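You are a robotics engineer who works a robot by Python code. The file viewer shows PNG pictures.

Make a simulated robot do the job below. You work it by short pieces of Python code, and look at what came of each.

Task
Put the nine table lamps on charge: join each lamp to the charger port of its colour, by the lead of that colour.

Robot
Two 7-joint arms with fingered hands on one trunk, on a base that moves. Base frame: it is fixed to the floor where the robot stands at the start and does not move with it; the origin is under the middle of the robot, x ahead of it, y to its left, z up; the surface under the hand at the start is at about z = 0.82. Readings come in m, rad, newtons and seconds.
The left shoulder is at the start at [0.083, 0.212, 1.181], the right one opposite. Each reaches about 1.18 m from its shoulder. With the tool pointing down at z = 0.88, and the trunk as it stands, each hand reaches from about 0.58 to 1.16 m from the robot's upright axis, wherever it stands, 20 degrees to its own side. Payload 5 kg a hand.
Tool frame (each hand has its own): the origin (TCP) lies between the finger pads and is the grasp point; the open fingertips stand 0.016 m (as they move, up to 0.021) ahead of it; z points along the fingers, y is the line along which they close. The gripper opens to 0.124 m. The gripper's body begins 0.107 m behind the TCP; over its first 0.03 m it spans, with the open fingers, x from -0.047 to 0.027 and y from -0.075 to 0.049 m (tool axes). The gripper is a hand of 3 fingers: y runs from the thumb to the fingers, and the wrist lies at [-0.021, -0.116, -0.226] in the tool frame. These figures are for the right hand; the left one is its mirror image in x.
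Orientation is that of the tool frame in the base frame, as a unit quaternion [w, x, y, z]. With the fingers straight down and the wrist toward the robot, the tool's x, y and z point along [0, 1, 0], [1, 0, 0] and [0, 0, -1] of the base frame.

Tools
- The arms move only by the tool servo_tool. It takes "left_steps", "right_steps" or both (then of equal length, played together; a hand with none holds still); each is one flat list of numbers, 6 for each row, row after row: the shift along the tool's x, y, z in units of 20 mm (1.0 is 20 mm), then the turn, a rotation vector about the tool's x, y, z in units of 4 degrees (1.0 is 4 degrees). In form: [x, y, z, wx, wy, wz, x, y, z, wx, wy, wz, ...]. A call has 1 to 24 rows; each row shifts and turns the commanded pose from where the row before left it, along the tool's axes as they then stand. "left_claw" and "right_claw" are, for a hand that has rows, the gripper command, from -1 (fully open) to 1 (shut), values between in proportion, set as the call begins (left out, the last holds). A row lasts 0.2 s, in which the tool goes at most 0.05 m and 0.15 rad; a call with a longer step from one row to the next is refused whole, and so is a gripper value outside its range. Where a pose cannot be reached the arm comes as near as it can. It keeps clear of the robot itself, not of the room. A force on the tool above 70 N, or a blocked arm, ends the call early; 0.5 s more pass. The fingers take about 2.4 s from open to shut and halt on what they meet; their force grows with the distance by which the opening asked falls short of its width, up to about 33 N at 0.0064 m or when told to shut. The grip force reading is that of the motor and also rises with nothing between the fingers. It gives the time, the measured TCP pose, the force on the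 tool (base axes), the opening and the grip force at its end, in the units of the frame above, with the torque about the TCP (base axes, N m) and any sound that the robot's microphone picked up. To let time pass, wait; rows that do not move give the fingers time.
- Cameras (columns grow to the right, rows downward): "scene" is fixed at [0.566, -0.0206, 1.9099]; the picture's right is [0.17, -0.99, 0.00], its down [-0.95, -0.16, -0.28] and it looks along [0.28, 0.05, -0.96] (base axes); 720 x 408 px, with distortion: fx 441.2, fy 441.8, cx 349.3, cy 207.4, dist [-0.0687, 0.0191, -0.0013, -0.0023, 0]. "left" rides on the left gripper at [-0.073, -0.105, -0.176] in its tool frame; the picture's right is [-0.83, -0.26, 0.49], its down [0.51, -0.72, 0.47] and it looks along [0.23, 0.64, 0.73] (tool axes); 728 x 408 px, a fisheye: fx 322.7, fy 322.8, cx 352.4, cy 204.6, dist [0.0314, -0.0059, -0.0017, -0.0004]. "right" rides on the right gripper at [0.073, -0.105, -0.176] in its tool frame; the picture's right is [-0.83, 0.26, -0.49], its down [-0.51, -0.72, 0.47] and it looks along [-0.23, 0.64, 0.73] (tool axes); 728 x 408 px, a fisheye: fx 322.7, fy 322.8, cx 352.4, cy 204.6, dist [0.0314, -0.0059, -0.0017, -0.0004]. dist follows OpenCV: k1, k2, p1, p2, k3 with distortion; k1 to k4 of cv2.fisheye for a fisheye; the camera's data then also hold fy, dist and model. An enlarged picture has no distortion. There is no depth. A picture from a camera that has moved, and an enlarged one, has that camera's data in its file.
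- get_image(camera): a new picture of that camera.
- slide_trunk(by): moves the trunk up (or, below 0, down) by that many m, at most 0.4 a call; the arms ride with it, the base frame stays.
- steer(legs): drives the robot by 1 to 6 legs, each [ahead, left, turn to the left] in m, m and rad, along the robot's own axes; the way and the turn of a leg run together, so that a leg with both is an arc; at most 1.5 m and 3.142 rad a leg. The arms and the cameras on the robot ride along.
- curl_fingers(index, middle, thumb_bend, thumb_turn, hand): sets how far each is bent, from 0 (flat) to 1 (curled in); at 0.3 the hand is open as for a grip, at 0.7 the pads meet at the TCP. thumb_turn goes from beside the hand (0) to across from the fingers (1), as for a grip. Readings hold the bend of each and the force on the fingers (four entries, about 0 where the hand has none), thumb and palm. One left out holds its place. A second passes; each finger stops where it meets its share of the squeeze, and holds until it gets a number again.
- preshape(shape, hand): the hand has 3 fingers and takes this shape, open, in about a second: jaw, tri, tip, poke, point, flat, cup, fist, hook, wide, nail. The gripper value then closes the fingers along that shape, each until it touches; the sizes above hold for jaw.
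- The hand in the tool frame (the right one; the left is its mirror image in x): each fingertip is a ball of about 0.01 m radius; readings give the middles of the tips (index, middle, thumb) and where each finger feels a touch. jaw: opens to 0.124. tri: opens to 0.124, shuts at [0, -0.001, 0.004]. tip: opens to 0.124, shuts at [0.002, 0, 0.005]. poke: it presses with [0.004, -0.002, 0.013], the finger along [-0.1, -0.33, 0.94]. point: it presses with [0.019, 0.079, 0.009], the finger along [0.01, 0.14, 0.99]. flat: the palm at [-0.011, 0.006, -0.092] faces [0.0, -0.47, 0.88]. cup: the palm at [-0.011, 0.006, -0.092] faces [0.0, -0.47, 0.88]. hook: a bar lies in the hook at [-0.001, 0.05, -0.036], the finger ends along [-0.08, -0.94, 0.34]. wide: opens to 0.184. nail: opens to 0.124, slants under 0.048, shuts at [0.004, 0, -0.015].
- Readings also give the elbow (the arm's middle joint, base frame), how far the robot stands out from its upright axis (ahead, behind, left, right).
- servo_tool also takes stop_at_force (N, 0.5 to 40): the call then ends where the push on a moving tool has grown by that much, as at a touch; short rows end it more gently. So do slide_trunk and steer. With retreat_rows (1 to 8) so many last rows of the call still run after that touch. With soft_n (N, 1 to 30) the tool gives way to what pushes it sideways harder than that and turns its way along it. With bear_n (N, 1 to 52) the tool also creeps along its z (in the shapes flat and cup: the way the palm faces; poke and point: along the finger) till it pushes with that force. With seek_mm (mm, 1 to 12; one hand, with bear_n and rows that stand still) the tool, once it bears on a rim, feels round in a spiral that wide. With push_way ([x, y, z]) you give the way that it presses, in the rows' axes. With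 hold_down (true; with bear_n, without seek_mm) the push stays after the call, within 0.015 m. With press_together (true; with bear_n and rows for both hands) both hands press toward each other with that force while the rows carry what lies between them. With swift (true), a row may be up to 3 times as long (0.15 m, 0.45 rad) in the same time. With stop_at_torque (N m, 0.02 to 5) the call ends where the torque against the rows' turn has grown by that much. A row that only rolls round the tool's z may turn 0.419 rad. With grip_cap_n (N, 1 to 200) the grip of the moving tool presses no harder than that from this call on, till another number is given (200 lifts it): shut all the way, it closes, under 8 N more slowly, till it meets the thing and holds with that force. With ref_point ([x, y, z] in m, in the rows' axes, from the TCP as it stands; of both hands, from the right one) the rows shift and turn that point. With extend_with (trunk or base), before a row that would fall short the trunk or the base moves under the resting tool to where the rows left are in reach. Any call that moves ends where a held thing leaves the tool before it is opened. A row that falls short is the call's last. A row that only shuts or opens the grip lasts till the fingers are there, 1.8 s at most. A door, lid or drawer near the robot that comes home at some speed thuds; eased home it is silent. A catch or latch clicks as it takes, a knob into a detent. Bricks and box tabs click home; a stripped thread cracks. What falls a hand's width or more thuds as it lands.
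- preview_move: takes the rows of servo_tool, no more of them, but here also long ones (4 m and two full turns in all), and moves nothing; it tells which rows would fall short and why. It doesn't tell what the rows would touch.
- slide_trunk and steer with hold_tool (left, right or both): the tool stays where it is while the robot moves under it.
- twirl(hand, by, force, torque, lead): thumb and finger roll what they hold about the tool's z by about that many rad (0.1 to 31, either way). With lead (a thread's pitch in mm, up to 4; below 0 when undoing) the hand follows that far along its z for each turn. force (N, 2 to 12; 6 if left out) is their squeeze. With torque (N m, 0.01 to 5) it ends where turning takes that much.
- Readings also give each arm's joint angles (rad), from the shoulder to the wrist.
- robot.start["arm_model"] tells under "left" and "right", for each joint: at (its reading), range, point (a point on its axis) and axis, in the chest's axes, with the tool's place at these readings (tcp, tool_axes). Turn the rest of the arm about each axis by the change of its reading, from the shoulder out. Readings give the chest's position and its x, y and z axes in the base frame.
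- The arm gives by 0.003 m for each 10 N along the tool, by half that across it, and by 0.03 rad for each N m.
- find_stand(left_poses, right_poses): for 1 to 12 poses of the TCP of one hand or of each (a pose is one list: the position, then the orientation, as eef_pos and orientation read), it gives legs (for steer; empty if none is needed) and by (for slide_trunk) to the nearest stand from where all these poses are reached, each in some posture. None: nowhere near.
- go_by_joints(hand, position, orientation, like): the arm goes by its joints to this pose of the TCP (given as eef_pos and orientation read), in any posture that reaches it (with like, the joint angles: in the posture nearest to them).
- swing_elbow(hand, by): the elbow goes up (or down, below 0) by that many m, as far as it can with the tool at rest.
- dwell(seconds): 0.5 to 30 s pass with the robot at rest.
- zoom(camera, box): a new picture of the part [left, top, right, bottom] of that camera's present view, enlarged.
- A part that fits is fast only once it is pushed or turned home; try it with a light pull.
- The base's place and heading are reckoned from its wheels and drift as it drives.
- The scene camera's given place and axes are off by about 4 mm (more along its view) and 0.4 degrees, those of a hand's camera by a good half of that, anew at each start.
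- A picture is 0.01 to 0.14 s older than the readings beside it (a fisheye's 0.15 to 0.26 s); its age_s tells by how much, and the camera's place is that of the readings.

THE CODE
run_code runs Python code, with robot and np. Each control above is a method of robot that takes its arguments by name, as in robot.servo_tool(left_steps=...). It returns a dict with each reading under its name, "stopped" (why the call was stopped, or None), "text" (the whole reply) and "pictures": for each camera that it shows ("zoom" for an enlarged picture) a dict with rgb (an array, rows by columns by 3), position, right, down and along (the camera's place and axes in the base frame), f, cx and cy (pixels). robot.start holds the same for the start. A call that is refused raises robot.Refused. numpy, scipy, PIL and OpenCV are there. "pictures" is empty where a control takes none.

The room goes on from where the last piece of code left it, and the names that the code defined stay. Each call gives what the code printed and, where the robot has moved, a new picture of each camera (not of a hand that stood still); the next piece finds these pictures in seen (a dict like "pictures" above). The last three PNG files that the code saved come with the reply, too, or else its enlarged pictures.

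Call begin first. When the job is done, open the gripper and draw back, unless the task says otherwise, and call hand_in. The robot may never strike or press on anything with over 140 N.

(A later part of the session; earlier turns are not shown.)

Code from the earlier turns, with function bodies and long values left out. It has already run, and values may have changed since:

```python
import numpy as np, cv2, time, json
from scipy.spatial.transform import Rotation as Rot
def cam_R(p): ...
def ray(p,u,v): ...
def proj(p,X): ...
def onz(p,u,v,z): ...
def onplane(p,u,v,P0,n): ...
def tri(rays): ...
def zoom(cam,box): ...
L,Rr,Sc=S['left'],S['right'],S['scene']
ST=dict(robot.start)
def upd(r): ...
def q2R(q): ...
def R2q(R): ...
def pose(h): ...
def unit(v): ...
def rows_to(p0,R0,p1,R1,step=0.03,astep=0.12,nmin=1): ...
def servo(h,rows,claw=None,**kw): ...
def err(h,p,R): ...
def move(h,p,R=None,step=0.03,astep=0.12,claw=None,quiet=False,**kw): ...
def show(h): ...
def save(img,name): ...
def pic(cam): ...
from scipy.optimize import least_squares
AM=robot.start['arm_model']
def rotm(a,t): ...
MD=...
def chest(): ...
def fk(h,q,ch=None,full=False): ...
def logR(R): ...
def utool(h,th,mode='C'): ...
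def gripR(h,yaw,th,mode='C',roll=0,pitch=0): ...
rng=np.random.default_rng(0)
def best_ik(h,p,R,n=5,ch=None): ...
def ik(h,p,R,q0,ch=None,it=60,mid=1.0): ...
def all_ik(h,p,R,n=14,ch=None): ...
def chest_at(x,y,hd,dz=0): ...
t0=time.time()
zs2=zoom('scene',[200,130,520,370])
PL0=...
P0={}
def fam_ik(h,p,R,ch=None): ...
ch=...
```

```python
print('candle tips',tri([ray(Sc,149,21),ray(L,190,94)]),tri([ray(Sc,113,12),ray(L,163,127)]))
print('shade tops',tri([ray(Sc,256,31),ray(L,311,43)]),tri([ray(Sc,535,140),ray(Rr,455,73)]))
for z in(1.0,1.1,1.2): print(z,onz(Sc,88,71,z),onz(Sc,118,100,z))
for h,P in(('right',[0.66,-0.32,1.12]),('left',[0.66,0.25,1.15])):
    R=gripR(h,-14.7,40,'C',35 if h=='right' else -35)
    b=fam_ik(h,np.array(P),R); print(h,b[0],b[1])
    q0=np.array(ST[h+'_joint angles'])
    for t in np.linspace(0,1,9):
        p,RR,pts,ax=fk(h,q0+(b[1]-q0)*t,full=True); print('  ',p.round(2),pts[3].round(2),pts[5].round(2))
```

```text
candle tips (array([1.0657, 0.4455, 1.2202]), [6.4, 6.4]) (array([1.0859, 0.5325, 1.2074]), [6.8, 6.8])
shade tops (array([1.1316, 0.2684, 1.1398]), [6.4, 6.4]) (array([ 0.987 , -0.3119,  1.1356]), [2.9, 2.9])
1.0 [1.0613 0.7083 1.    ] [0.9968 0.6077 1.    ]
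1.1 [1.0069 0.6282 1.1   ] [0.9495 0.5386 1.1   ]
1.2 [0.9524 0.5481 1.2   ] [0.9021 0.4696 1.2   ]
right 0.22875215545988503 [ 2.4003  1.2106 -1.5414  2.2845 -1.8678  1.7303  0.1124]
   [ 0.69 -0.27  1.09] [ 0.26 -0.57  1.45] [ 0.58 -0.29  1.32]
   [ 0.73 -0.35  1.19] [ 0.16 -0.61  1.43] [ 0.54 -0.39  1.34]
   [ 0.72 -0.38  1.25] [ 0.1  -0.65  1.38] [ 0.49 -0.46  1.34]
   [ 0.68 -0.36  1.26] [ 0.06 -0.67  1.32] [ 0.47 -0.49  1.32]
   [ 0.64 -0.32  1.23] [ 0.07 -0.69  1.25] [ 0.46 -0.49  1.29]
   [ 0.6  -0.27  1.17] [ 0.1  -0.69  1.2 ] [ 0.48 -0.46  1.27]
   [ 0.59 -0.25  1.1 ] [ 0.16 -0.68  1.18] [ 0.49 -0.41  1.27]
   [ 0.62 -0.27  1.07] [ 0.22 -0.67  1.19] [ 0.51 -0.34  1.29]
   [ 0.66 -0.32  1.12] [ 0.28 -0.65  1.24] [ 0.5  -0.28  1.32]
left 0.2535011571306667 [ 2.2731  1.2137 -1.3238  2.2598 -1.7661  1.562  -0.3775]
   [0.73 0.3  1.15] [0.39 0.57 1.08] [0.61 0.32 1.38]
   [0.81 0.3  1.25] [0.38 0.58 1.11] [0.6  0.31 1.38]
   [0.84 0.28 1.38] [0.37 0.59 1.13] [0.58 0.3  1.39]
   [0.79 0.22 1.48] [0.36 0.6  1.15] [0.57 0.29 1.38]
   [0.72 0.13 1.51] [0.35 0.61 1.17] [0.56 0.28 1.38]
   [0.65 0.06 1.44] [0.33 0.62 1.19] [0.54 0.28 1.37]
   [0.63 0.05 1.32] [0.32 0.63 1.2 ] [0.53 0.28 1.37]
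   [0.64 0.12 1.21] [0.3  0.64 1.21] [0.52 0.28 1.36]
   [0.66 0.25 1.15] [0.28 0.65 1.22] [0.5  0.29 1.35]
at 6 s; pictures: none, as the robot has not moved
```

```python
def gj(h,p,R,like):
    r=upd(robot.go_by_joints(hand=h,position=[float(x) for x in p],orientation=R2q(R),like=[float(x) for x in like]))
    print('gj',h,r['stopped'],*err(h,np.array(p),R),ST[h+'_joint angles'],ST[h+'_elbow']); return r
upd(robot.preshape(shape='tip',hand='left'))
for h,P in(('right',[0.72,-0.30,1.08]),('left',[0.72,0.22,1.08])):
    R=gripR(h,-14.7,40,'C',35 if h=='right' else -35)
    b=fam_ik(h,np.array(P),R); print(h,b[0],b[1])
    gj(h,P,R,b[1])
r=upd(robot.servo_tool(left_steps=[0]*6*2,right_steps=[0]*6*2,left_claw=0.6,right_claw=0.6)); print(r['text'])
```

```text
right 0.3438718779053871 [ 2.3514  1.1076 -1.6175  2.1694 -1.9544  1.6469  0.1295]
gj right None [-0.8 -0.7 -0.4] 0.3 [2.255, 1.11, -1.518, 2.171, -1.977, 1.677, 0.117] [0.3256, -0.6242, 1.2232]
left 0.3400317415290002 [ 2.1981  1.1106 -1.4529  2.1732 -1.9231  1.4425 -0.3334]
gj left None [-0.1  0.2  0.5] 0.2 [2.171, 1.108, -1.401, 2.175, -1.92, 1.47, -0.337] [0.3275, 0.6218, 1.1981]
t: 23.8
left_eef_pos: [0.7201, 0.2199, 1.0802]
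left_orientation: [0.287, 0.01, 0.902, -0.323]
left_wrist_force: [-0.7, -0.4, 1.1]
left_mean force: [0.08, 0.0, 0.06]
left_wrist_torque: [-0.01, 0.02, -0.01]
left_opening: 0.0246
left_finger_force: 0.1
left_shape: tip
left_bend: [0.62, 0.93, 0.62, 1.0]
left_finger forces: [0.1, 0.0, 0.0, 0.1, 0.0, 0.0]
left_fingertips: [[-0.0024, 0.0209, 0.0049], [0.0122, -0.0037, -0.0571], [-0.0004, -0.0228, 0.0045]]
left_joint angles: [2.169, 1.108, -1.401, 2.175, -1.92, 1.47, -0.337]
left_elbow: [0.3275, 0.6218, 1.1981]
right_eef_pos: [0.7193, -0.3004, 1.0793]
right_orientation: [-0.241, 0.875, -0.218, 0.359]
right_wrist_force: [0.0, -0.7, 0.3]
right_mean force: [-0.15, -0.13, 0.08]
right_wrist_torque: [-0.01, 0.02, 0.01]
right_opening: 0.0243
right_finger_force: 0.1
right_shape: tip
right_bend: [0.61, 0.93, 0.63, 1.0]
right_finger forces: [0.0, 0.0, 0.0, 0.0, 0.0, 0.0]
right_fingertips: [[0.0026, 0.0216, 0.0047], [-0.0131, -0.0036, -0.0573], [0.0, -0.0234, 0.0038]]
right_joint angles: [2.265, 1.11, -1.511, 2.171, -1.97, 1.684, 0.113]
right_elbow: [0.3243, -0.6243, 1.2158]
left joints allow a turn about the tool's z of: [3.316, -6.283]
right joints allow a turn about the tool's z of: [3.316, -1.222]
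trunk travel left (down, up): [-0.374, 0.19]
robot x, y, heading: [-0.0021, 0.0033, 0.002]
stands out: [0.745, 0.279, 0.706, 0.704]
chest position: [0.0649, -0.0003, 1.1907]
chest axes: [[0.8546, 0.0, -0.5192], [0.0, 1.0, 0.0], [0.5192, 0.0, 0.8546]]
at 24 s; pictures: scene, right, left
```

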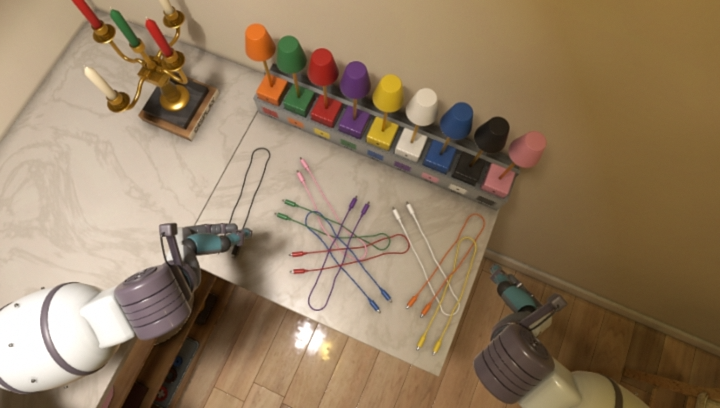

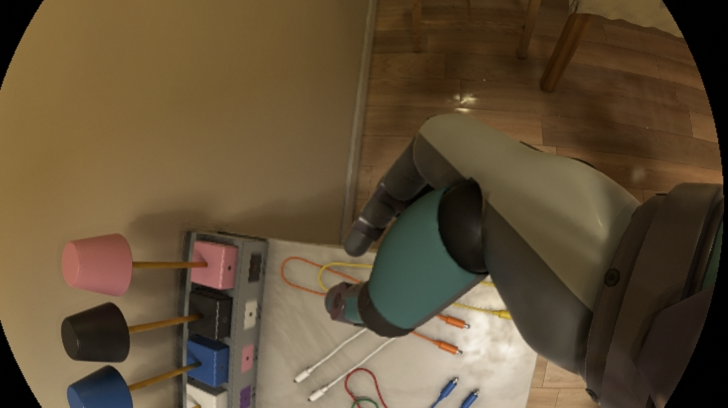

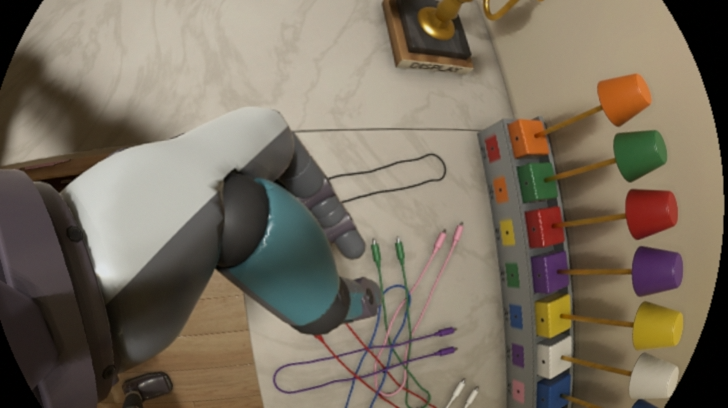

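```python
CAL={'left':np.zeros(6),'right':np.zeros(6),'scene':np.zeros(6)}
def corr(p,cam,c=None):
    c=CAL[cam] if c is None else c
    q=dict(p); raw=p.get('raw') or dict(position=np.array(p['position']),R=cam_R(p))
    U,_,Vt=np.linalg.svd(raw['R']); R0=U@Vt
    R=R0@Rot.from_rotvec(c[3:]).as_matrix()
    q['raw']=raw; q['position']=raw['position']+R0@c[:3]; q['right'],q['down'],q['along']=R.T; q['cam']=cam
    return q
def cpic(cam): return corr(pic(cam),cam)
def getz(cam,X,rad,full=None):
    f=full or cpic(cam); X=np.array(X,float)
    uv=proj(f,X); dist=np.linalg.norm(X-f['position']); hs=max(f['f']*rad/dist,12)
    H,W=f['rgb'].shape[:2]
    if not(0<=uv[0]<W and 0<=uv[1]<H): return None
    box=[max(0,uv[0]-hs),max(0,uv[1]-hs),min(W,uv[0]+hs),min(H,uv[1]+hs)]
    return corr(zoom(cam,box),cam)
def ortho(p,O,e1,e2,h1,h2,res):
    a=np.arange(-h1,h1+1e-9,res); b=np.arange(-h2,h2+1e-9,res)
    A,B=np.meshgrid(a,b); X=np.array(O)+A.reshape(-1,1)*np.array(e1)+B.reshape(-1,1)*np.array(e2)
    uv=proj(p,X).astype(np.float32).reshape(len(b),len(a),2)
    return cv2.remap(np.ascontiguousarray(p['rgb']),uv[...,0],uv[...,1],cv2.INTER_LINEAR)
YAW=-14.6
NN=np.array([np.cos(np.radians(YAW)),np.sin(np.radians(YAW)),0]); TT=np.array([NN[1],-NN[0],0]); ZZ=np.array([0,0,1.])
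PORTS=['red','orange','yellow','green','blue','purple','pink','white','black']
LAMPS=['orange','green','red','purple','yellow','white','blue','black','pink']
SK={}
for i,c in enumerate(PORTS): SK['p_'+c]=np.array([1.016,-0.015,0.862])+TT*0.075*(i-4)
for i,c in enumerate(LAMPS): SK['l_'+c]=np.array([1.016,-0.015,0.922])+TT*0.075*(i-4)+NN*0.008
fl=cpic('left'); ims=[]
for k in ['p_red','p_orange','p_yellow','p_green','l_orange','l_green','l_red','l_purple']:
    z=getz('left',SK[k],0.03,fl); ims.append(ortho(z,SK[k],TT,-ZZ,0.025,0.025,0.00025))
print(z['rgb'].shape,z['f'])
save(np.vstack([np.hstack(ims[4:]),np.hstack(ims[:4])]),'a.png')
```

```text
(728, 728, 3) 2715.7
at 24 s; pictures: a.png
```

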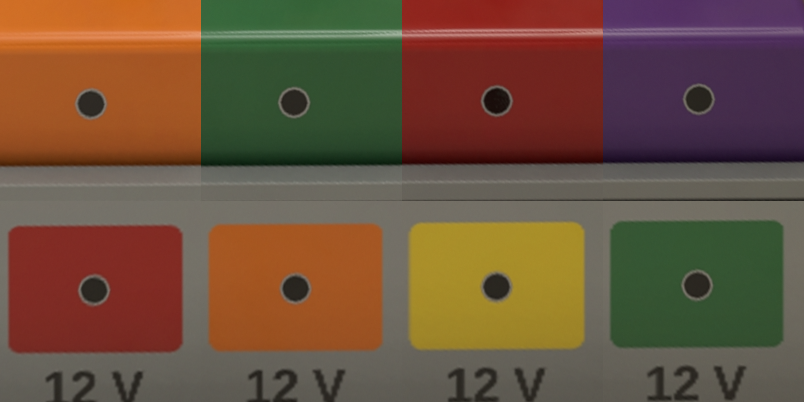

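```python
def find_sock(cam,X,full=None,search=0.012,ret=False):
    f=full or cpic(cam)
    d=unit(np.array(X)-f['position'])
    if d@NN<0.2 or d@f['along']<0.42: return None
    z=getz(cam,X,0.028,f)
    if z is None: return None
    res=0.00015; hs=search+0.006
    im=ortho(z,X,TT,-ZZ,hs,hs,res)
    g=im.astype(np.float32).min(2)
    n=int(0.0042/res); yy,xx=np.mgrid[-n:n+1,-n:n+1]*res; r=np.hypot(xx,yy)
    T=np.clip((r-0.0032)/0.0003,0,1).astype(np.float32); M=(r<0.00375).astype(np.float32)
    c=cv2.matchTemplate(g,T,cv2.TM_CCOEFF_NORMED,mask=M); c=np.nan_to_num(c,nan=0,posinf=0,neginf=0)
    j,i=np.unravel_index(np.argmax(c),c.shape)
    if not(0<i<c.shape[1]-1 and 0<j<c.shape[0]-1): return None
    sub=lambda a,b,cc:0.5*(a-cc)/(a-2*b+cc-1e-12)
    di=sub(c[j,i-1],c[j,i],c[j,i+1]); dj=sub(c[j-1,i],c[j,i],c[j+1,i])
    Y=np.array(X)+TT*(-hs+(i+di+n)*res)-ZZ*(-hs+(j+dj+n)*res)
    o=dict(X=Y,score=float(c[j,i]),dc=unit((Y-z['position'])@cam_R(z)),raw=z['raw'],cam=cam)
    if ret: o['im']=im
    return o
OBS=[]
def collect(cam,tag):
    f=cpic(cam); n=0; sc=[]
    for k,X in SK.items():
        if np.linalg.norm(X-f['position'])>0.6: continue
        o=find_sock(cam,X,f)
        if o: sc.append(round(o['score'],2))
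        if o and o['score']>0.7: o['k']=k;o['tag']=tag; OBS.append(o); n+=1
    print(cam,tag,n,sc)
t0=time.time()
collect('left',0);collect('right',0)
print(time.time()-t0)
save(np.zeros((8,8,3)),'x.png')
```

```text
left 0 8 [0.87, 0.87, 0.88, 0.91, 0.91, 0.9, 0.93, 0.89]
right 0 7 [0.9, 0.91, 0.93, 0.85, 0.94, 0.91, 0.88]
28.78704857826233
at 24 s; pictures: x.png
```

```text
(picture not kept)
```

```python
FACE=np.array([1.016,-0.015,0.862]); ZT=0.822
HP=np.array([[0.002,0.02,0.004,0.011],[0,-0.02,0.004,0.011],[0,-0.04,-0.05,0.02],[0.005,0.04,-0.06,0.018],[-0.015,0.035,-0.05,0.016],[-0.011,0.0,-0.105,0.038],[-0.015,-0.045,-0.13,0.04],[-0.021,-0.075,-0.172,0.058],[-0.021,-0.116,-0.226,0.065],[0.073,-0.105,-0.176,0.033],[0.06,-0.135,-0.21,0.03]])
def hand_pts(h,p,R):
    P=HP.copy()
    if h=='left': P[:,0]*=-1
    return p+P[:,:3]@R.T,P[:,3]
def arm_pts(h,q,ch=None):
    p,R,pts,ax=fk(h,q,ch,True); X,r=hand_pts(h,p,R)
    fa=[pts[3]+(pts[5]-pts[3])*t for t in(0,.25,.5,.75)]+[pts[1]+(pts[3]-pts[1])*t for t in(.4,.7)]
    return np.vstack([X,fa]),np.r_[r,[.09,.085,.075,.06,.085,.09]]
def clear(X,r):
    d=(X-FACE)@NN; s=(X-FACE)@TT
    lamp=np.sqrt(np.maximum(-d,0)**2+np.maximum(X[:,2]-1.15,0)**2+np.maximum(np.abs(s)-0.345,0)**2)-r
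    wall=0.085-d-r
    cand=np.sqrt(np.maximum(np.hypot(X[:,0]-1.07,X[:,1]-0.56)-0.17,0)**2+np.maximum(X[:,2]-1.25,0)**2)-r
    tab=X[:,2]-ZT-r
    return dict(lamp=lamp[2:].min(),tip=lamp[:2].min(),wall=wall.min(),cand=cand.min(),tab=tab[2:].min())
def cl_str(c): return ' '.join('%s %.0f'%(k,v*1000) for k,v in c.items())
def other(h): return 'left' if h=='right' else 'right'
def sim(h,wps,q0=None,n=6):
    # follow straight tool lines with my own IK; least joint margin and clearances
    q=np.array(ST[h+'_joint angles'] if q0 is None else q0); p0,R0=fk(h,q) if q0 is not None else pose(h)
    Xo,ro=arm_pts(other(h),ST[other(h)+'_joint angles'])
    worst={}; 
    for p1,R1 in wps:
        rv=logR(R0.T@R1); m=max(2,int(np.linalg.norm(rv)/0.2),int(np.linalg.norm(p1-p0)/0.04))
        for t in np.linspace(0,1,m+1)[1:]:
            q,e,mg,pts=ik(h,p0+(p1-p0)*t,R0@Rot.from_rotvec(rv*t).as_matrix(),q,it=14,mid=0.5)
            X,r=arm_pts(h,q); c=clear(X,r); c['jm']=mg; c['-e']=-e
            c['oth']=(np.linalg.norm(X[:,None]-Xo[None],axis=2)-r[:,None]-ro[None]).min()
            for k,v in c.items(): worst[k]=min(worst.get(k,9),v)
        p0,R0=np.array(p1),R1
    return worst,q
def W(s,d,z): return FACE*[1,1,0]+TT*s-NN*d+ZZ*z      # s along the charger (to the right), d out from its face
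def SD(X): X=np.array(X); return np.array([(X-FACE)@TT,-(X-FACE)@NN,X[2]])
def sg(h): return 1 if h=='right' else -1
def smove(h,p,R,lim=0.015,**kw):
    w,q=sim(h,[(np.array(p,float),R)])
    if min(w['lamp'],w['cand'],w['wall'],w['tab'],w['oth'])<lim or w['-e']<-0.004:
        raise RuntimeError('unsafe '+cl_str(w))
    return move(h,p,R,**kw)
CP={'right':[(0.22,0.14,0.95,-14.6,40,35),(0.1,0.12,0.92,0,45,20),(0.15,0.2,0.95,-30,60,60),(0.2,0.14,0.93,25,50,30),(0.12,0.10,0.90,-14.6,50,70)],
    'left':[(-0.2,0.16,0.95,-14.6,40,35),(-0.1,0.12,0.92,-30,45,20),(-0.12,0.2,0.95,0,60,60),(-0.17,0.14,0.93,-50,50,30),(-0.08,0.10,0.90,-14.6,50,70)]}
for h in CP:
    wps=[(W(*c[:3]),gripR(h,c[3],c[4],'C',c[5]*sg(h))) for c in CP[h]]
    q=None
    for wp in wps:
        w,q=sim(h,[wp],q); print(h,cl_str(w))
```

```text
right lamp 152 tip 125 wall 210 cand 579 tab 115 jm 379 -e -0 oth 281
right lamp 126 tip 100 wall 185 cand 454 tab 93 jm 501 -e -0 oth 148
right lamp 158 tip 123 wall 208 cand 474 tab 87 jm 428 -e -0 oth 156
right lamp 119 tip 115 wall 200 cand 541 tab 86 jm 424 -e -0 oth 209
right lamp 118 tip 85 wall 170 cand 500 tab 36 jm 449 -e -0 oth 266
left lamp 172 tip 145 wall 230 cand 137 tab 115 jm 428 -e -0 oth 386
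left lamp 125 tip 100 wall 185 cand 178 tab 93 jm 515 -e -0 oth 343
left lamp 157 tip 122 wall 207 cand 224 tab 87 jm 440 -e -0 oth 345
left lamp 124 tip 116 wall 201 cand 133 tab 86 jm 486 -e -0 oth 379
left lamp 118 tip 85 wall 170 cand 155 tab 36 jm 955 -e -0 oth 416
at 24 s; pictures: none, as the robot has not moved
```

```python
def settle(h,n=2): return servo(h,[[0]*6]*n)
h='right'
for i,c in enumerate(CP[h]):
    smove(h,W(*c[:3]),gripR(h,c[3],c[4],'C',c[5]*sg(h))); settle(h)
    collect(h,i+1)
print(ST['right_joint angles'],ST['chest position'],ST['robot x, y, heading'])
save(np.zeros((8,8,3)),'x.png')
```

```text
move right err [-1.1 -1.4 -0.1] 0.19 F [-0.8, -0.5, -0.1]
right 1 8 [0.9, 0.91, 0.91, 0.83, 0.94, 0.93, 0.91, 0.91]
move right err [ 0.   1.2 -0.8] 0.38 F [-0.3, -0.1, 0.6]
right 2 12 [0.88, 0.89, 0.88, 0.89, 0.9, 0.78, 0.91, 0.9, 0.93, 0.91, 0.88, 0.88]
move right err [ 0.1 -0.2  0. ] 0.36 F [-1.3, 0.1, -0.2]
right 3 10 [0.93, 0.93, 0.93, 0.93, 0.89, 0.92, 0.93, 0.95, 0.91, 0.93]
move right err [-0.2  0.4  0.6] 0.29 F [0.3, 0.5, -0.5]
right 4 16 [0.86, 0.86, 0.88, 0.91, 0.91, 0.9, 0.91, 0.82, 0.91, 0.91, 0.94, 0.9, 0.94, 0.93, 0.9, 0.9]
move right err [ 1.3 -0.2 -0.7] 0.25 F [0.9, 0.5, 1.0]
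right 5 12 [0.83, 0.86, 0.9, 0.88, 0.89, 0.89, 0.79, 0.9, 0.93, 0.91, 0.88, 0.88]
[1.908, 0.74, -1.58, 1.81, -2.403, 1.065, 0.714] [0.0656, 0.0003, 1.1936] [-0.0021, 0.0033, 0.002]
at 37 s; pictures: scene, right, x.png
```

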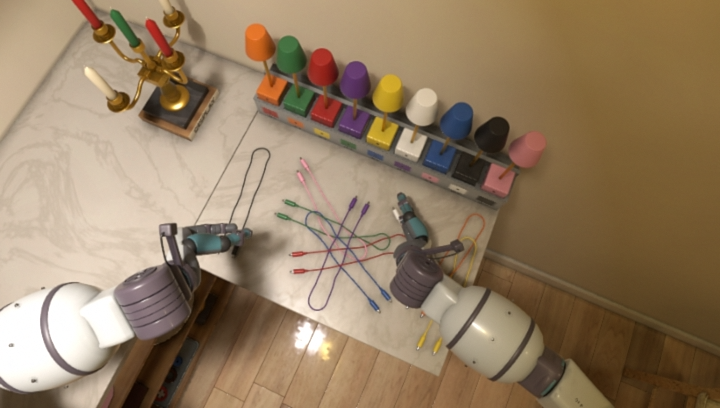

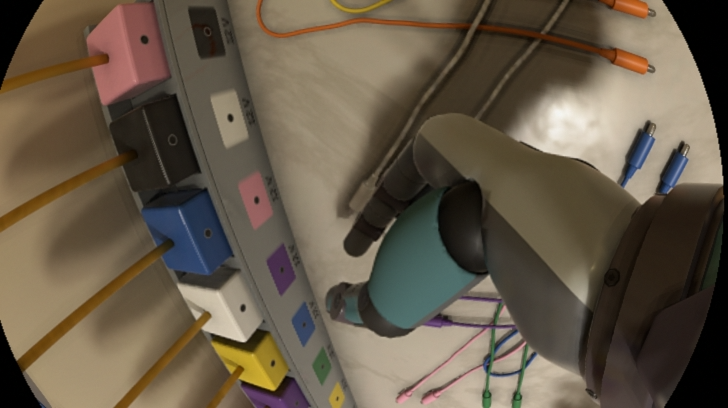

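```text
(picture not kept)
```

```python
smove('right',W(0.26,0.2,1.02),gripR('right',-14.6,40,'C',35))
h='left'
for i,c in enumerate(CP[h]):
    smove(h,W(*c[:3]),gripR(h,c[3],c[4],'C',c[5]*sg(h))); settle(h)
    collect(h,i+1)
keys=list(SK)
def resid(x):
    cal={'left':x[:6],'right':x[6:12]}; P=x[12:].reshape(-1,3); out=[]
    for o in OBS:
        c=cal[o['cam']]; U,_,Vt=np.linalg.svd(o['raw']['R']); R0=U@Vt
        R=R0@Rot.from_rotvec(c[3:]).as_matrix(); pos=o['raw']['position']+R0@c[:3]
        v=R.T@(P[keys.index(o['k'])]-pos); out+=list(np.cross(v,o['dc'])*1000)
    out+=list(x[:3]/0.003*0.5)+list(x[3:6]/0.005*0.5)+list(x[6:9]/0.003*0.5)+list(x[9:12]/0.005*0.5)
    return np.array(out)
x0=np.r_[np.zeros(12),np.array([SK[k] for k in keys]).ravel()]
s=least_squares(resid,x0,loss='soft_l1',f_scale=1.0,x_scale=0.001)
print('cal',s.x[:12].reshape(4,3)); r=resid(s.x)[:-12].reshape(-1,3); print('rms',np.sqrt((r**2).sum(1).mean()))
for cam in('left','right'):
    for t in range(6):
        ii=[i for i,o in enumerate(OBS) if o['cam']==cam and o['tag']==t]; print(cam,t,r[ii].mean(0).round(2),r[ii].std(0).round(2))
for k,P in zip(keys,s.x[12:].reshape(-1,3)): print(k,P,SD(P))
save(np.zeros((8,8,3)),'x.png')
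```

```text
move right err [-0.5 -0.  -1.3] 0.56 F [-0.3, -0.4, -0.5]
move left err [-2.8  0.9  1.3] 0.05 F [0.1, 1.1, 0.0]
left 1 9 [0.89, 0.88, 0.87, 0.88, 0.9, 0.92, 0.93, 0.92, 0.94]
move left err [ 0.3 -1.5  1.5] 0.44 F [-0.3, 0.6, -0.3]
left 2 12 [0.86, 0.86, 0.86, 0.88, 0.9, 0.88, 0.91, 0.9, 0.91, 0.94, 0.9, 0.93]
move left err [-1.4 -0.5 -1.5] 0.36 F [0.1, -0.5, 0.0]
left 3 11 [0.91, 0.9, 0.89, 0.91, 0.92, 0.91, 0.94, 0.94, 0.94, 0.94, 0.91]
move left err [ 0.2 -1.1 -0.3] 0.55 F [0.6, 0.0, -0.4]
left 4 14 [0.88, 0.87, 0.85, 0.87, 0.89, 0.88, 0.89, 0.94, 0.92, 0.92, 0.93, 0.88, 0.93, 0.87]
move left err [ 0.3 -0.7 -0.6] 0.59 F [-0.4, -0.2, 0.6]
left 5 11 [0.88, 0.85, 0.86, 0.88, 0.86, 0.87, 0.94, 0.92, 0.91, 0.88, 0.89]
cal [[-0.0001  0.0026 -0.0012]
 [ 0.0025 -0.0057  0.0016]
 [ 0.0012  0.0018 -0.0067]
 [ 0.0011  0.0034  0.0058]]
rms 0.48275024470274247
left 0 [ 0.07  0.17 -0.06] [0.04 0.06 0.02]
left 1 [-0.09 -0.08  0.04] [0.14 0.09 0.07]
left 2 [ 0.01  0.19 -0.02] [0.1  0.06 0.09]
left 3 [-0.15 -0.18  0.09] [0.11 0.12 0.06]
left 4 [-0.02 -0.16  0.03] [0.15 0.09 0.1 ]
left 5 [ 0.21  0.11 -0.09] [0.17 0.14 0.08]
right 0 [ 0.44 -0.    0.15] [0.1  0.14 0.07]
right 1 [0.42 0.25 0.07] [0.14 0.18 0.05]
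right 2 [ 0.33 -0.19  0.19] [0.26 0.29 0.12]
right 3 [-0.66  0.04 -0.2 ] [0.11 0.2  0.1 ]
right 4 [-0.54 -0.09 -0.13] [0.33 0.15 0.17]
right 5 [ 0.35  0.09 -0.01] [0.4  0.19 0.1 ]
p_red [1.0927 0.2766 0.8596] [-0.3016 -0.0007  0.8596]
p_orange [1.0739 0.2032 0.8595] [-0.2257 -0.001   0.8595]
p_yellow [1.0553 0.1297 0.8588] [-0.1499 -0.0016  0.8588]
p_green [1.0365 0.0562 0.8587] [-0.0741 -0.0019  0.8587]
p_blue [ 1.0178 -0.0173  0.8583] [ 0.0018 -0.0024  0.8583]
p_purple [ 0.9994 -0.0915  0.8573] [ 0.0782 -0.0032  0.8573]
p_pink [ 0.9804 -0.1656  0.8568] [ 0.1547 -0.0035  0.8568]
p_white [ 0.9602 -0.2395  0.8579] [ 0.2313 -0.0026  0.8579]
p_black [ 0.9408 -0.3133  0.8581] [ 0.3076 -0.0024  0.8581]
l_orange [1.0989 0.275  0.9182] [-0.3015 -0.0071  0.9182]
l_green [1.0797 0.2015 0.9184] [-0.2255 -0.0071  0.9184]
l_red [1.0609 0.1281 0.9182] [-0.1498 -0.0073  0.9182]
l_purple [1.0422 0.0547 0.918 ] [-0.0741 -0.0078  0.918 ]
l_yellow [ 1.0237 -0.0189  0.9174] [ 0.0018 -0.0084  0.9174]
l_white [ 1.0052 -0.0929  0.9167] [ 0.0781 -0.0092  0.9167]
l_blue [ 0.9861 -0.1671  0.9164] [ 0.1547 -0.0094  0.9164]
l_black [ 0.9659 -0.241   0.9174] [ 0.2313 -0.0085  0.9174]
l_pink [ 0.9465 -0.3147  0.9176] [ 0.3075 -0.0083  0.9176]
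at 52 s; pictures: scene, right, left, x.png
```

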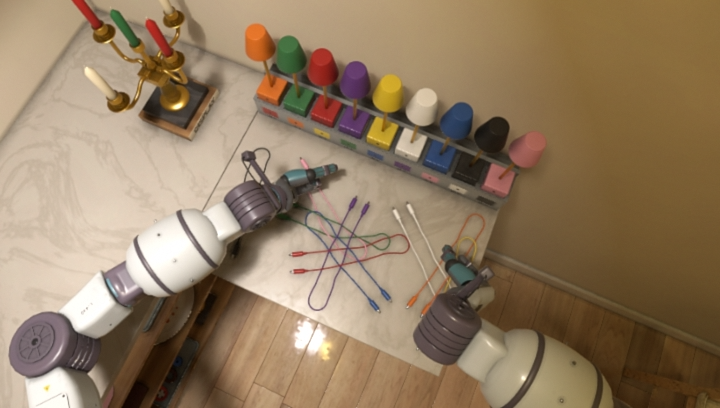

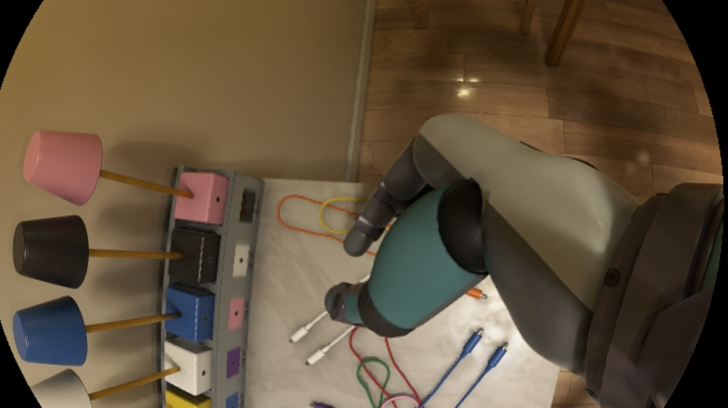

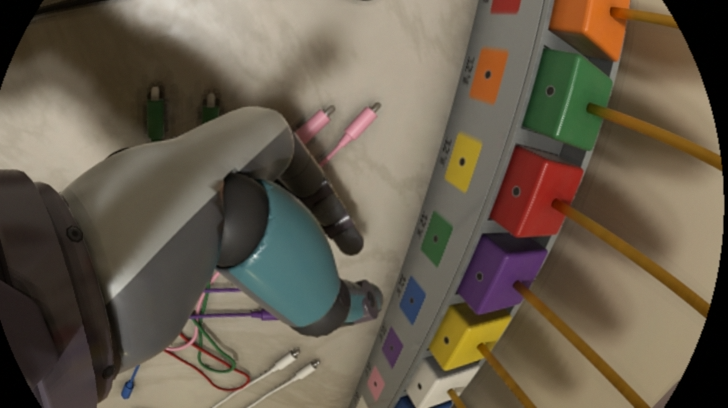

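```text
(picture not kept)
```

```python
def struct(y):
    O=y[:3]; R=Rot.from_rotvec(y[3:6]).as_matrix(); t,n,z=R@TT,R@NN,R@ZZ
    P={}
    for i,c in enumerate(PORTS): P['p_'+c]=O+t*y[6]*(i-4)
    for i,c in enumerate(LAMPS): P['l_'+c]=O+t*y[6]*(i-4)+n*y[7]+z*y[8]
    return P
def fitcam(cam,freef=True):
    ob=[o for o in OBS if o['cam']==cam]
    for o in ob:
        U,_,Vt=np.linalg.svd(o['raw']['R']); o['R0']=U@Vt
    def res(x):
        P=struct(x[9:]); dR=Rot.from_rotvec(x[3:6]).as_matrix(); out=[]
        for o in ob:
            v=(o['R0']@dR).T@(P[o['k']]-o['raw']['position']-o['R0']@x[:3])
            d=o['dc']; d=unit([d[0]*(1+x[6]*freef),d[1]*(1+x[6]*freef),d[2]])
            out+=list(np.cross(v,d)*1000)
        return np.r_[out,x[:3]/0.003*0.3,x[3:6]/0.005*0.3,x[6]/0.01*0.3,x[7:9],x[12:14]/0.005]
    x0=np.r_[np.zeros(9),1.0178,-0.0173,0.858,0,0,0,0.076,0.006,0.059]
    s=least_squares(res,x0,x_scale=0.001); r=res(s.x)[:len(ob)*3].reshape(-1,3)
    print(cam,freef,'cal',s.x[:7],'struct',s.x[9:],'rms',np.sqrt((r**2).sum(1).mean()).round(3))
    print('   ',[r[[i for i,o in enumerate(ob) if o['tag']==t]].mean(0).round(2) for t in range(6)])
    return s.x
for cam in('left','right'):
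    for ff in(0,1): fitcam(cam,ff)
```

```text
left 0 cal [ 0.0002  0.0022 -0.0003  0.0012 -0.0059  0.0004  0.    ] struct [ 1.0184 -0.0174  0.8581  0.0021 -0.0006  0.0055  0.0758  0.0061  0.0588] rms 0.219
    [array([ 0.12,  0.07, -0.09]), array([ 0.01, -0.09, -0.01]), array([ 0.11,  0.14, -0.06]), array([-0.15, -0.01,  0.06]), array([-0.15, -0.08,  0.09]), array([ 0.13, -0.01, -0.02])]
left 1 cal [-0.0001  0.0022 -0.0008  0.001  -0.005   0.0005 -0.0025] struct [ 1.0184 -0.0173  0.858   0.0019 -0.0005  0.0054  0.0758  0.0061  0.0589] rms 0.216
    [array([ 0.12,  0.04, -0.09]), array([ 0.02, -0.09, -0.02]), array([ 0.09,  0.15, -0.06]), array([-0.14,  0.  ,  0.06]), array([-0.14, -0.08,  0.08]), array([ 0.13, -0.01, -0.02])]
right 0 cal [ 0.0019  0.0025 -0.0081  0.0031  0.0026  0.0054  0.    ] struct [ 1.0177 -0.0168  0.8581 -0.0002  0.0001  0.001   0.0767  0.0058  0.0598] rms 0.591
    [array([ 0.37, -0.08,  0.16]), array([0.25, 0.17, 0.03]), array([ 0.32, -0.16,  0.17]), array([-0.69,  0.11, -0.24]), array([-0.43,  0.01, -0.09]), array([ 0.48, -0.02,  0.04])]
right 1 cal [ 0.0015  0.0031 -0.0066  0.0049  0.0039  0.0051  0.0071] struct [ 1.0175 -0.0167  0.8585 -0.0014  0.0004  0.0009  0.0767  0.006   0.0595] rms 0.576
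    [array([ 0.31, -0.11,  0.15]), array([0.24, 0.17, 0.02]), array([ 0.33, -0.15,  0.16]), array([-0.65,  0.11, -0.22]), array([-0.41,  0.03, -0.08]), array([ 0.45, -0.02,  0.04])]
at 52 s; pictures: none, as the robot has not moved
```

```python
xl=fitcam('left',0); xr=fitcam('right',0)
CAL['left']=xl[:6].copy(); CAL['right']=xr[:6].copy()
SKH={'left':struct(xl[9:]),'right':struct(xr[9:])}
YAW=-14.42
NN=np.array([np.cos(np.radians(YAW)),np.sin(np.radians(YAW)),0]); TT=np.array([NN[1],-NN[0],0]); FACE=np.array([1.018,-0.017,0.858])
SK={k:(SKH['left'][k]+SKH['right'][k])/2 for k in SK}
PARK={'right':(W(0.36,0.27,1.05),gripR('right',YAW,40,'C',35)),'left':(W(-0.36,0.33,1.05),gripR('left',YAW,40,'C',-35))}
for h in PARK: smove(h,*PARK[h])
def mapimg(s0=-0.40,s1=0.38,d0=-0.03,d1=0.47,res=0.0008,z=0.828,grid=True):
    O=W((s0+s1)/2,(d0+d1)/2,z); f=cpic('scene')
    out=None; ns=2 if (s1-s0)>0.45 else 1
    for i in range(ns):
        a,b=s0+(s1-s0)*i/ns,s0+(s1-s0)*(i+1)/ns
        for j in range(ns):
            c,d=d0+(d1-d0)*j/ns,d0+(d1-d0)*(j+1)/ns
            uv=proj(f,np.array([W(a,c,z),W(b,c,z),W(a,d,z),W(b,d,z)]))
            zz=corr(zoom('scene',[max(0,uv[:,0].min()-4),max(0,uv[:,1].min()-4),min(720,uv[:,0].max()+4),min(408,uv[:,1].max()+4)]),'scene')
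            im=ortho(zz,O,TT,-NN,(s1-s0)/2,(d1-d0)/2,res)
            if out is None: out=im.copy()
            H,Wd=im.shape[:2]; sl=np.s_[H*j//ns:H*(j+1)//ns,Wd*i//ns:Wd*(i+1)//ns]; out[sl]=im[sl]
    if grid:
        for s in np.arange(np.ceil(s0/0.05)*0.05,s1,0.05):
            x=int(round((s-s0)/res)); cv2.line(out,(x,0),(x,6),(0,0,0),1); cv2.putText(out,'%d'%round(s*1000),(x-12,17),0,0.36,(0,0,0),1,cv2.LINE_AA)
            for d in np.arange(np.ceil(d0/0.05)*0.05,d1,0.05): cv2.drawMarker(out,(x,int(round((d-d0)/res))),(0,90,90),cv2.MARKER_CROSS,5,1)
        for d in np.arange(np.ceil(d0/0.05)*0.05,d1,0.05):
            y=int(round((d-d0)/res)); cv2.putText(out,'%d'%round(d*1000),(2,y+4),0,0.36,(0,0,0),1,cv2.LINE_AA)
    return out
save(mapimg(),'map.png')
```

```text
left 0 cal [ 0.0002  0.0022 -0.0003  0.0012 -0.0059  0.0004  0.    ] struct [ 1.0184 -0.0174  0.8581  0.0021 -0.0006  0.0055  0.0758  0.0061  0.0588] rms 0.219
    [array([ 0.12,  0.07, -0.09]), array([ 0.01, -0.09, -0.01]), array([ 0.11,  0.14, -0.06]), array([-0.15, -0.01,  0.06]), array([-0.15, -0.08,  0.09]), array([ 0.13, -0.01, -0.02])]
right 0 cal [ 0.0019  0.0025 -0.0081  0.0031  0.0026  0.0054  0.    ] struct [ 1.0177 -0.0168  0.8581 -0.0002  0.0001  0.001   0.0767  0.0058  0.0598] rms 0.591
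    [array([ 0.37, -0.08,  0.16]), array([0.25, 0.17, 0.03]), array([ 0.32, -0.16,  0.17]), array([-0.69,  0.11, -0.24]), array([-0.43,  0.01, -0.09]), array([ 0.48, -0.02,  0.04])]
move right err [ 0.  -0.3 -0.8] 0.38 F [-0.2, 0.0, -0.1]
move left err [-0.   0.8  2.3] 0.18 F [-0.1, 0.5, 0.0]
at 57 s; pictures: scene, right, left, map.png
```

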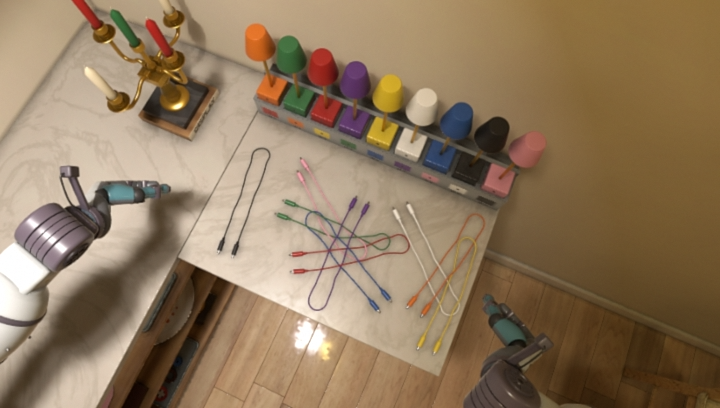

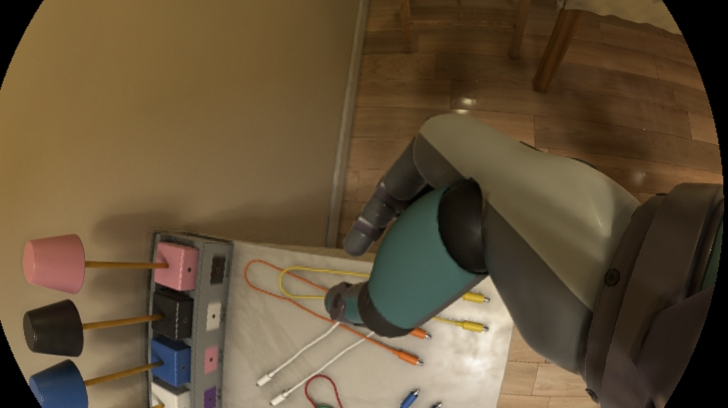

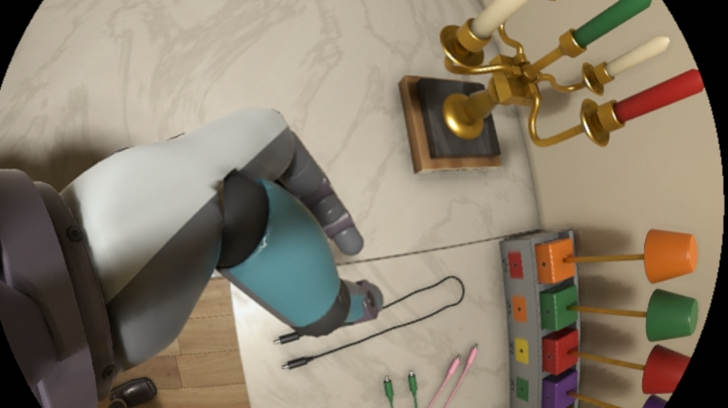

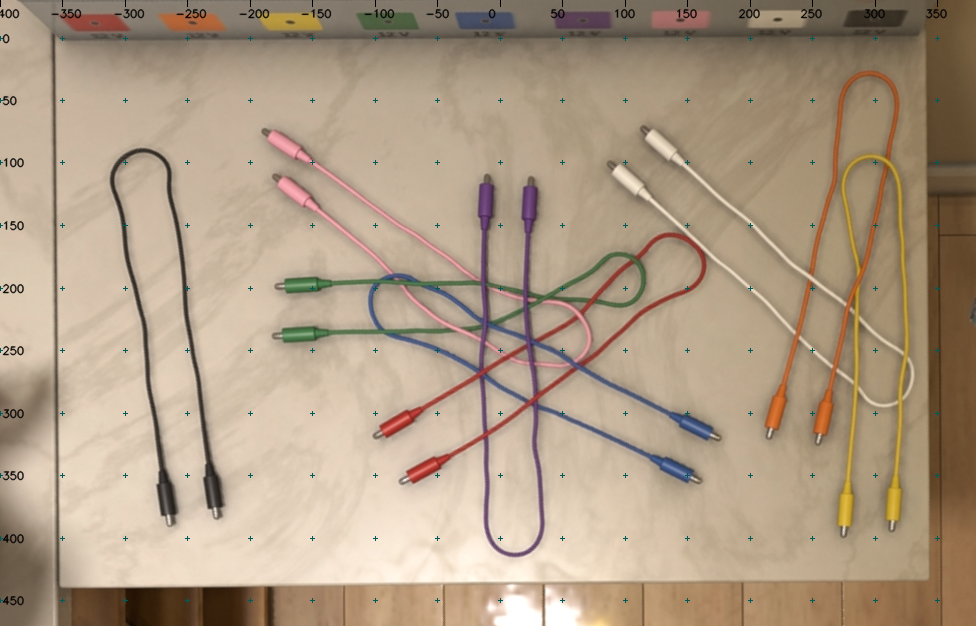

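```python
save(mapimg(-0.12,0.13,0.16,0.33,0.00028,grid=False),'m1.png')
save(mapimg(0.22,0.35,0.08,0.31,0.0004,grid=False),'m2.png')
ims=[]
for cam,X in (('left',W(-0.248,0.365,0.828)),('left',W(-0.16,0.215,0.828)),('right',W(0.112,0.1,0.828)),('right',W(0.295,0.375,0.828))):
    col=[]
    for c in(cam,'scene'):
        z=getz(c,X,0.06); col.append(ortho(z,X,TT,-NN,0.04,0.04,0.00033))
    ims.append(np.vstack(col))
save(np.hstack(ims),'m3.png')
```

```text
at 57 s; pictures: m1.png, m2.png, m3.png
```

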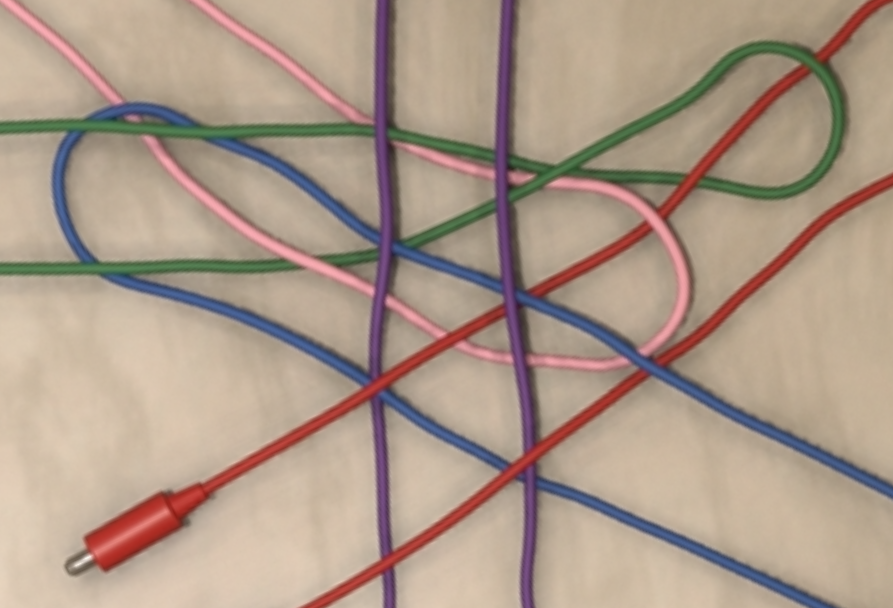

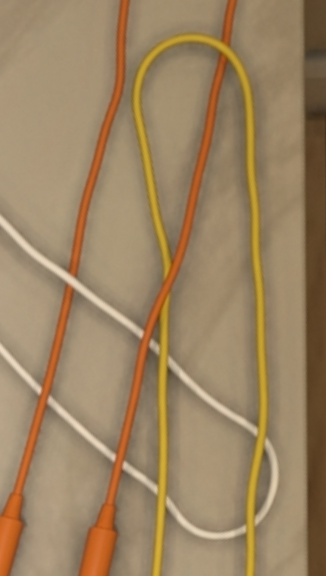

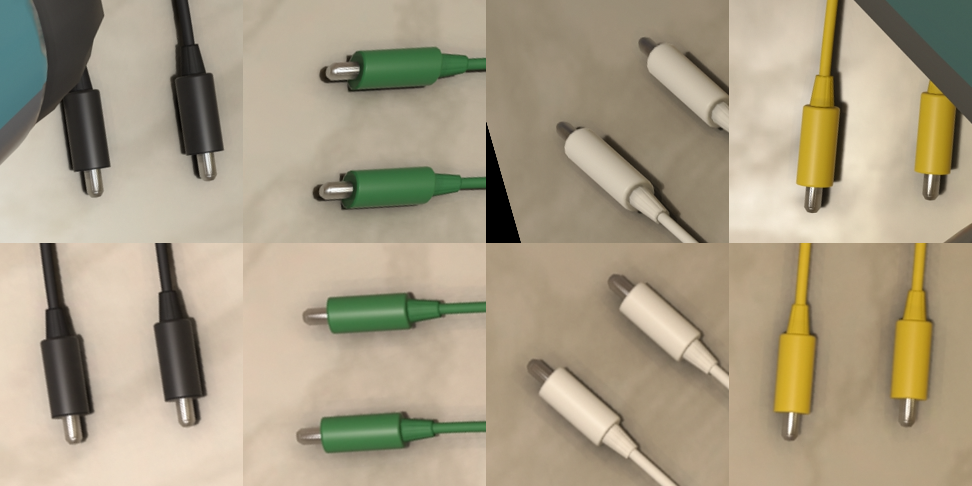

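```python
fs=cpic('scene'); fl=cpic('left'); fr=cpic('right')
so=[]
for k in SK:
    o=find_sock('scene',SK[k],fs,search=0.016)
    if o and o['score']>0.6: so.append((k,o))
print([(k,round(o['score'],2),((o['X']-SK[k])@TT*1000).round(1),((o['X']-SK[k])[2]*1000).round(1)) for k,o in so])
def fromortho(X,u,v): return X+TT*(u*0.00033-0.04)-NN*(v*0.00033-0.04)
cen=[W(-0.248,0.365,0.828),W(-0.16,0.215,0.828),W(0.112,0.1,0.828),W(0.295,0.375,0.828)]
cor=[(0,fl,(95,189),(73,435)),(0,fl,(208,172),(186,418)),(1,fl,(335,71),(310,316)),(1,fl,(327,191),(305,436)),(2,fr,(646,44),(616,282)),(2,fr,(564,128),(535,367)),(3,fr,(814,204),(790,432)),(3,fr,(931,191),(907,418))]
cc=[]
for i,f,a,b in cor:
    A=fromortho(cen[i],a[0]-243*i,a[1]);B=fromortho(cen[i],b[0]-243*i,b[1]-243)
    cc.append((f['position'],unit(A-f['position']),unit((B-fs['position'])@cam_R(fs))))
def res(x):
    f=corr(fs,'scene',x[:6]); R=cam_R(f); out=[]
    for k,o in so: out+=list(np.cross(R.T@(SK[k]-f['position']),o['dc'])*1000)
    for o,d,dc in cc:
        X=o+d*(x[6]-o[2])/d[2]; out+=list(np.cross(R.T@(X-f['position']),dc)*1000)
    return np.r_[out,x[:3]/0.008,x[3:6]/0.008]
s=least_squares(res,np.r_[np.zeros(6),0.828],x_scale=0.001,loss='soft_l1'); print(s.x,res(s.x)[:-6].reshape(-1,3)[:,:2].round(1).T)
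CAL['scene']=s.x[:6].copy()
save(np.zeros((8,8,3)),'x.png')
```

```text
[('p_red', 0.83, np.float64(-7.8), np.float64(-2.7)), ('p_orange', 0.83, np.float64(-7.6), np.float64(-1.6)), ('p_yellow', 0.87, np.float64(-7.4), np.float64(-0.7)), ('p_green', 0.84, np.float64(-7.6), np.float64(0.3)), ('p_blue', 0.88, np.float64(-7.8), np.float64(1.5)), ('p_purple', 0.87, np.float64(-8.3), np.float64(2.5)), ('p_pink', 0.91, np.float64(-9.0), np.float64(3.5)), ('p_white', 0.93, np.float64(-9.9), np.float64(4.4)), ('p_black', 0.81, np.float64(-11.0), np.float64(5.4)), ('l_orange', 0.84, np.float64(-7.7), np.float64(-3.1)), ('l_green', 0.84, np.float64(-7.4), np.float64(-2.2)), ('l_red', 0.85, np.float64(-7.3), np.float64(-1.2)), ('l_purple', 0.89, np.float64(-7.3), np.float64(-0.2)), ('l_yellow', 0.85, np.float64(-7.6), np.float64(0.6)), ('l_white', 0.94, np.float64(-8.1), np.float64(1.6)), ('l_blue', 0.89, np.float64(-8.7), np.float64(2.5)), ('l_black', 0.82, np.float64(-9.6), np.float64(3.4)), ('l_pink', 0.87, np.float64(-10.7), np.float64(4.3))]
[-0.0011  0.0044 -0.0062  0.0004  0.0066  0.0051  0.8285] [[-0.2 -0.1 -0.1 -0.   0.1  0.2  0.2  0.3  0.3 -0.4 -0.4 -0.3 -0.2 -0.2 -0.1 -0.   0.1  0.1 -0.7 -1.  -0.4 -0.8  1.   0.7  1.   1. ]
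 [ 0.5  0.5  0.5  0.4  0.4  0.4  0.3  0.2  0.1  0.4  0.4  0.4  0.4  0.3  0.3  0.2  0.2  0.1 -2.1 -2.1 -1.5 -0.9 -1.4 -1.5 -0.6 -0.3]]
at 57 s; pictures: x.png
```

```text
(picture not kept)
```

```python
ZP=0.8283
def dirv(yaw): a=np.radians(yaw); return np.array([np.cos(a),np.sin(a),0])
def yawof(v): return float(np.degrees(np.arctan2(v[1],v[0])))
def plug_outline(C,u,campos):
    # C: middle of the body, u: way of the pin. silhouette points and outward normals (3D)
    v=unit(C-campos); w=unit(np.cross(u,v)); b=np.cross(w,u)   # w sideways, b toward/away
    P=[];Nn=[]
    for sgn in(1,-1):
        for a in np.linspace(-0.011,0.011,9): P.append(C+u*a+sgn*w*0.006);Nn.append(sgn*w)
        for a,r in((-0.017,0.0034),(-0.021,0.0028)): P.append(C+u*a+sgn*w*r);Nn.append(sgn*w)
        for a in(0.017,0.019): P.append(C+u*a+sgn*w*0.00275);Nn.append(sgn*w)
    up=unit(u-v*(u@v)); bb=b*np.sign(b@up+1e-9)
    for e,sgn in((0.013,1),(-0.013,-1)):
        for t in(-1.0,-0.8,-0.65,0.65,0.8,1.0):
            P.append(C+u*e+0.006*(np.sin(t)*w+sgn*np.cos(t)*bb)); Nn.append(sgn*up)
    for t in(-0.6,0,0.6):
        nn=np.cos(t)*up+np.sin(t)*w; P.append(C+u*0.0193+0.00275*nn); Nn.append(nn)
    return np.array(P),np.array(Nn)
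def samp(img,uv):
    uv=np.asarray(uv,np.float32).reshape(-1,1,2); return cv2.remap(img,uv[...,0],uv[...,1],cv2.INTER_LINEAR,borderMode=cv2.BORDER_REPLICATE)[:,0]
def edge_score(z,img,C,u,dl):
    P,Nn=plug_outline(C,u,z['position'])
    a=samp(img,proj(z,P+Nn*dl)); b=samp(img,proj(z,P-Nn*dl))
    return np.sqrt(np.minimum(np.linalg.norm(a-b,axis=1),70)).mean()
def draw_plug(im,z_or_fn,C,u,campos,col=(0,255,255)):
    P,_=plug_outline(C,u,campos)
    for q in z_or_fn(P): cv2.circle(im,(int(round(q[0])),int(round(q[1]))),1,col,-1)
from scipy.optimize import minimize
def find_plug(cam,C0,yaw0,rng_=0.005,drange=12,zc=None,full=None):
    C0=np.array(C0,float).copy(); C0[2]=ZP if zc is None else zc
    z=getz(cam,C0,0.05,full); pxmm=z['f']*0.001/np.linalg.norm(C0-z['position'])
    base=z['rgb'].astype(np.float32); u0=dirv(yaw0); w0=np.cross(ZZ,u0)
    im1=cv2.GaussianBlur(base,(0,0),0.5*pxmm); im2=cv2.GaussianBlur(base,(0,0),0.2*pxmm)
    f=lambda x,im,dl:-edge_score(z,im,C0+u0*x[0]*1e-3+w0*x[1]*1e-3,dirv(yaw0+x[2]*4),dl)
    g=np.arange(-rng_*1000,rng_*1000+0.1,1.25); c=[(f((a,b,y/4),im1,0.0012),(a,b,y/4)) for a in g for b in g for y in np.arange(-drange,drange+0.1,6)]
    c.sort(key=lambda t:t[0]); best=None
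    for _,x in c[:4]:
        r=minimize(f,x,args=(im2,0.0006),method='Nelder-Mead',options=dict(initial_simplex=np.vstack([x,np.array(x)+0.6*np.eye(3)]),xatol=0.03,fatol=1e-3))
        if best is None or r.fun<best.fun: best=r
    x=best.x; C=C0+u0*x[0]*1e-3+w0*x[1]*1e-3; yaw=yaw0+x[2]*4
    res=0.00025; im=ortho(z,C,TT,-NN,0.035,0.035,res)
    def fn(P):
        d=P-z['position']; X=z['position']+d*((C[2]-z['position'][2])/d[:,2])[:,None]
        return np.stack([((X-C)@TT+0.035)/res,(-(X-C)@NN+0.035)/res],1)
    draw_plug(im,fn,C,dirv(yaw),z['position'])
    print('plug',cam,(SD(C)*1000).round(1),'yaw %.1f score %.2f'%(yaw,-best.fun))
    return C,yaw,im
def myaw(s1,d1,s0,d0): return yawof(TT*(s1-s0)-NN*(d1-d0))
C,yaw,im=find_plug('scene',W(0.032,0.132,ZP),-15,0.006)
C2,yaw2,im2=find_plug('scene',W(-0.003,0.131,ZP),-15,0.006)
save(np.hstack([im2,im]),'a.png')
def campose(h,p,R):
    f=fl if h=='left' else fr
    q=dict(f); Rc=CAMT[h][1]; q['position']=p+R@CAMT[h][0]; q['right'],q['down'],q['along']=(R@Rc).T; return q
CAMT={}
for h in('left','right'):
    f=cpic(h); p,R=pose(h); CAMT[h]=(R.T@(f['position']-p),R.T@cam_R(f)); print(h,CAMT[h][0])
R=gripR('right',yaw,40); print(cl_str(sim('right',[(C+[0,0,0.08],R),(C,R)])[0]))
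for yw,th,ro in((-100,75,-20),(-90,70,-30),(-80,60,-30),(-110,80,0)):
    p=W(-0.16,0.10,0.91);R=gripR('left',yw,th,'C',ro); w,q=sim('left',[(p,R)]); cp=campose('left',p,R)
    print(cl_str(w),proj(cp,C),SD(cp['position']))
```

```text
plug scene [ 31.5 134.  828.3] yaw -18.2 score 7.37
plug scene [ -3.6 131.8 828.3] yaw -18.5 score 7.56
left [-0.0731 -0.1084 -0.1751]
right [ 0.0707 -0.1103 -0.1817]
lamp 143 tip 119 wall 204 cand 278 tab 19 jm 246 -e -0 oth 175
lamp 42 tip 70 wall 127 cand -5 tab 59 jm 251 -e -0 oth 485 [411.5912 347.8447] [-0.3049  0.1736  1.056 ]
lamp 50 tip 71 wall 135 cand 18 tab 57 jm 594 -e -0 oth 497 [412.436  356.7991] [-0.2877  0.1634  1.0756]
lamp 55 tip 72 wall 140 cand 48 tab 65 jm 677 -e -0 oth 503 [430.3614 371.369 ] [-0.2571  0.1643  1.0949]
lamp 31 tip 63 wall 116 cand -34 tab 31 jm 0 -e -80 oth 449 [406.8123 347.589 ] [-0.3295  0.1923  1.0124]
at 57 s; pictures: a.png
```

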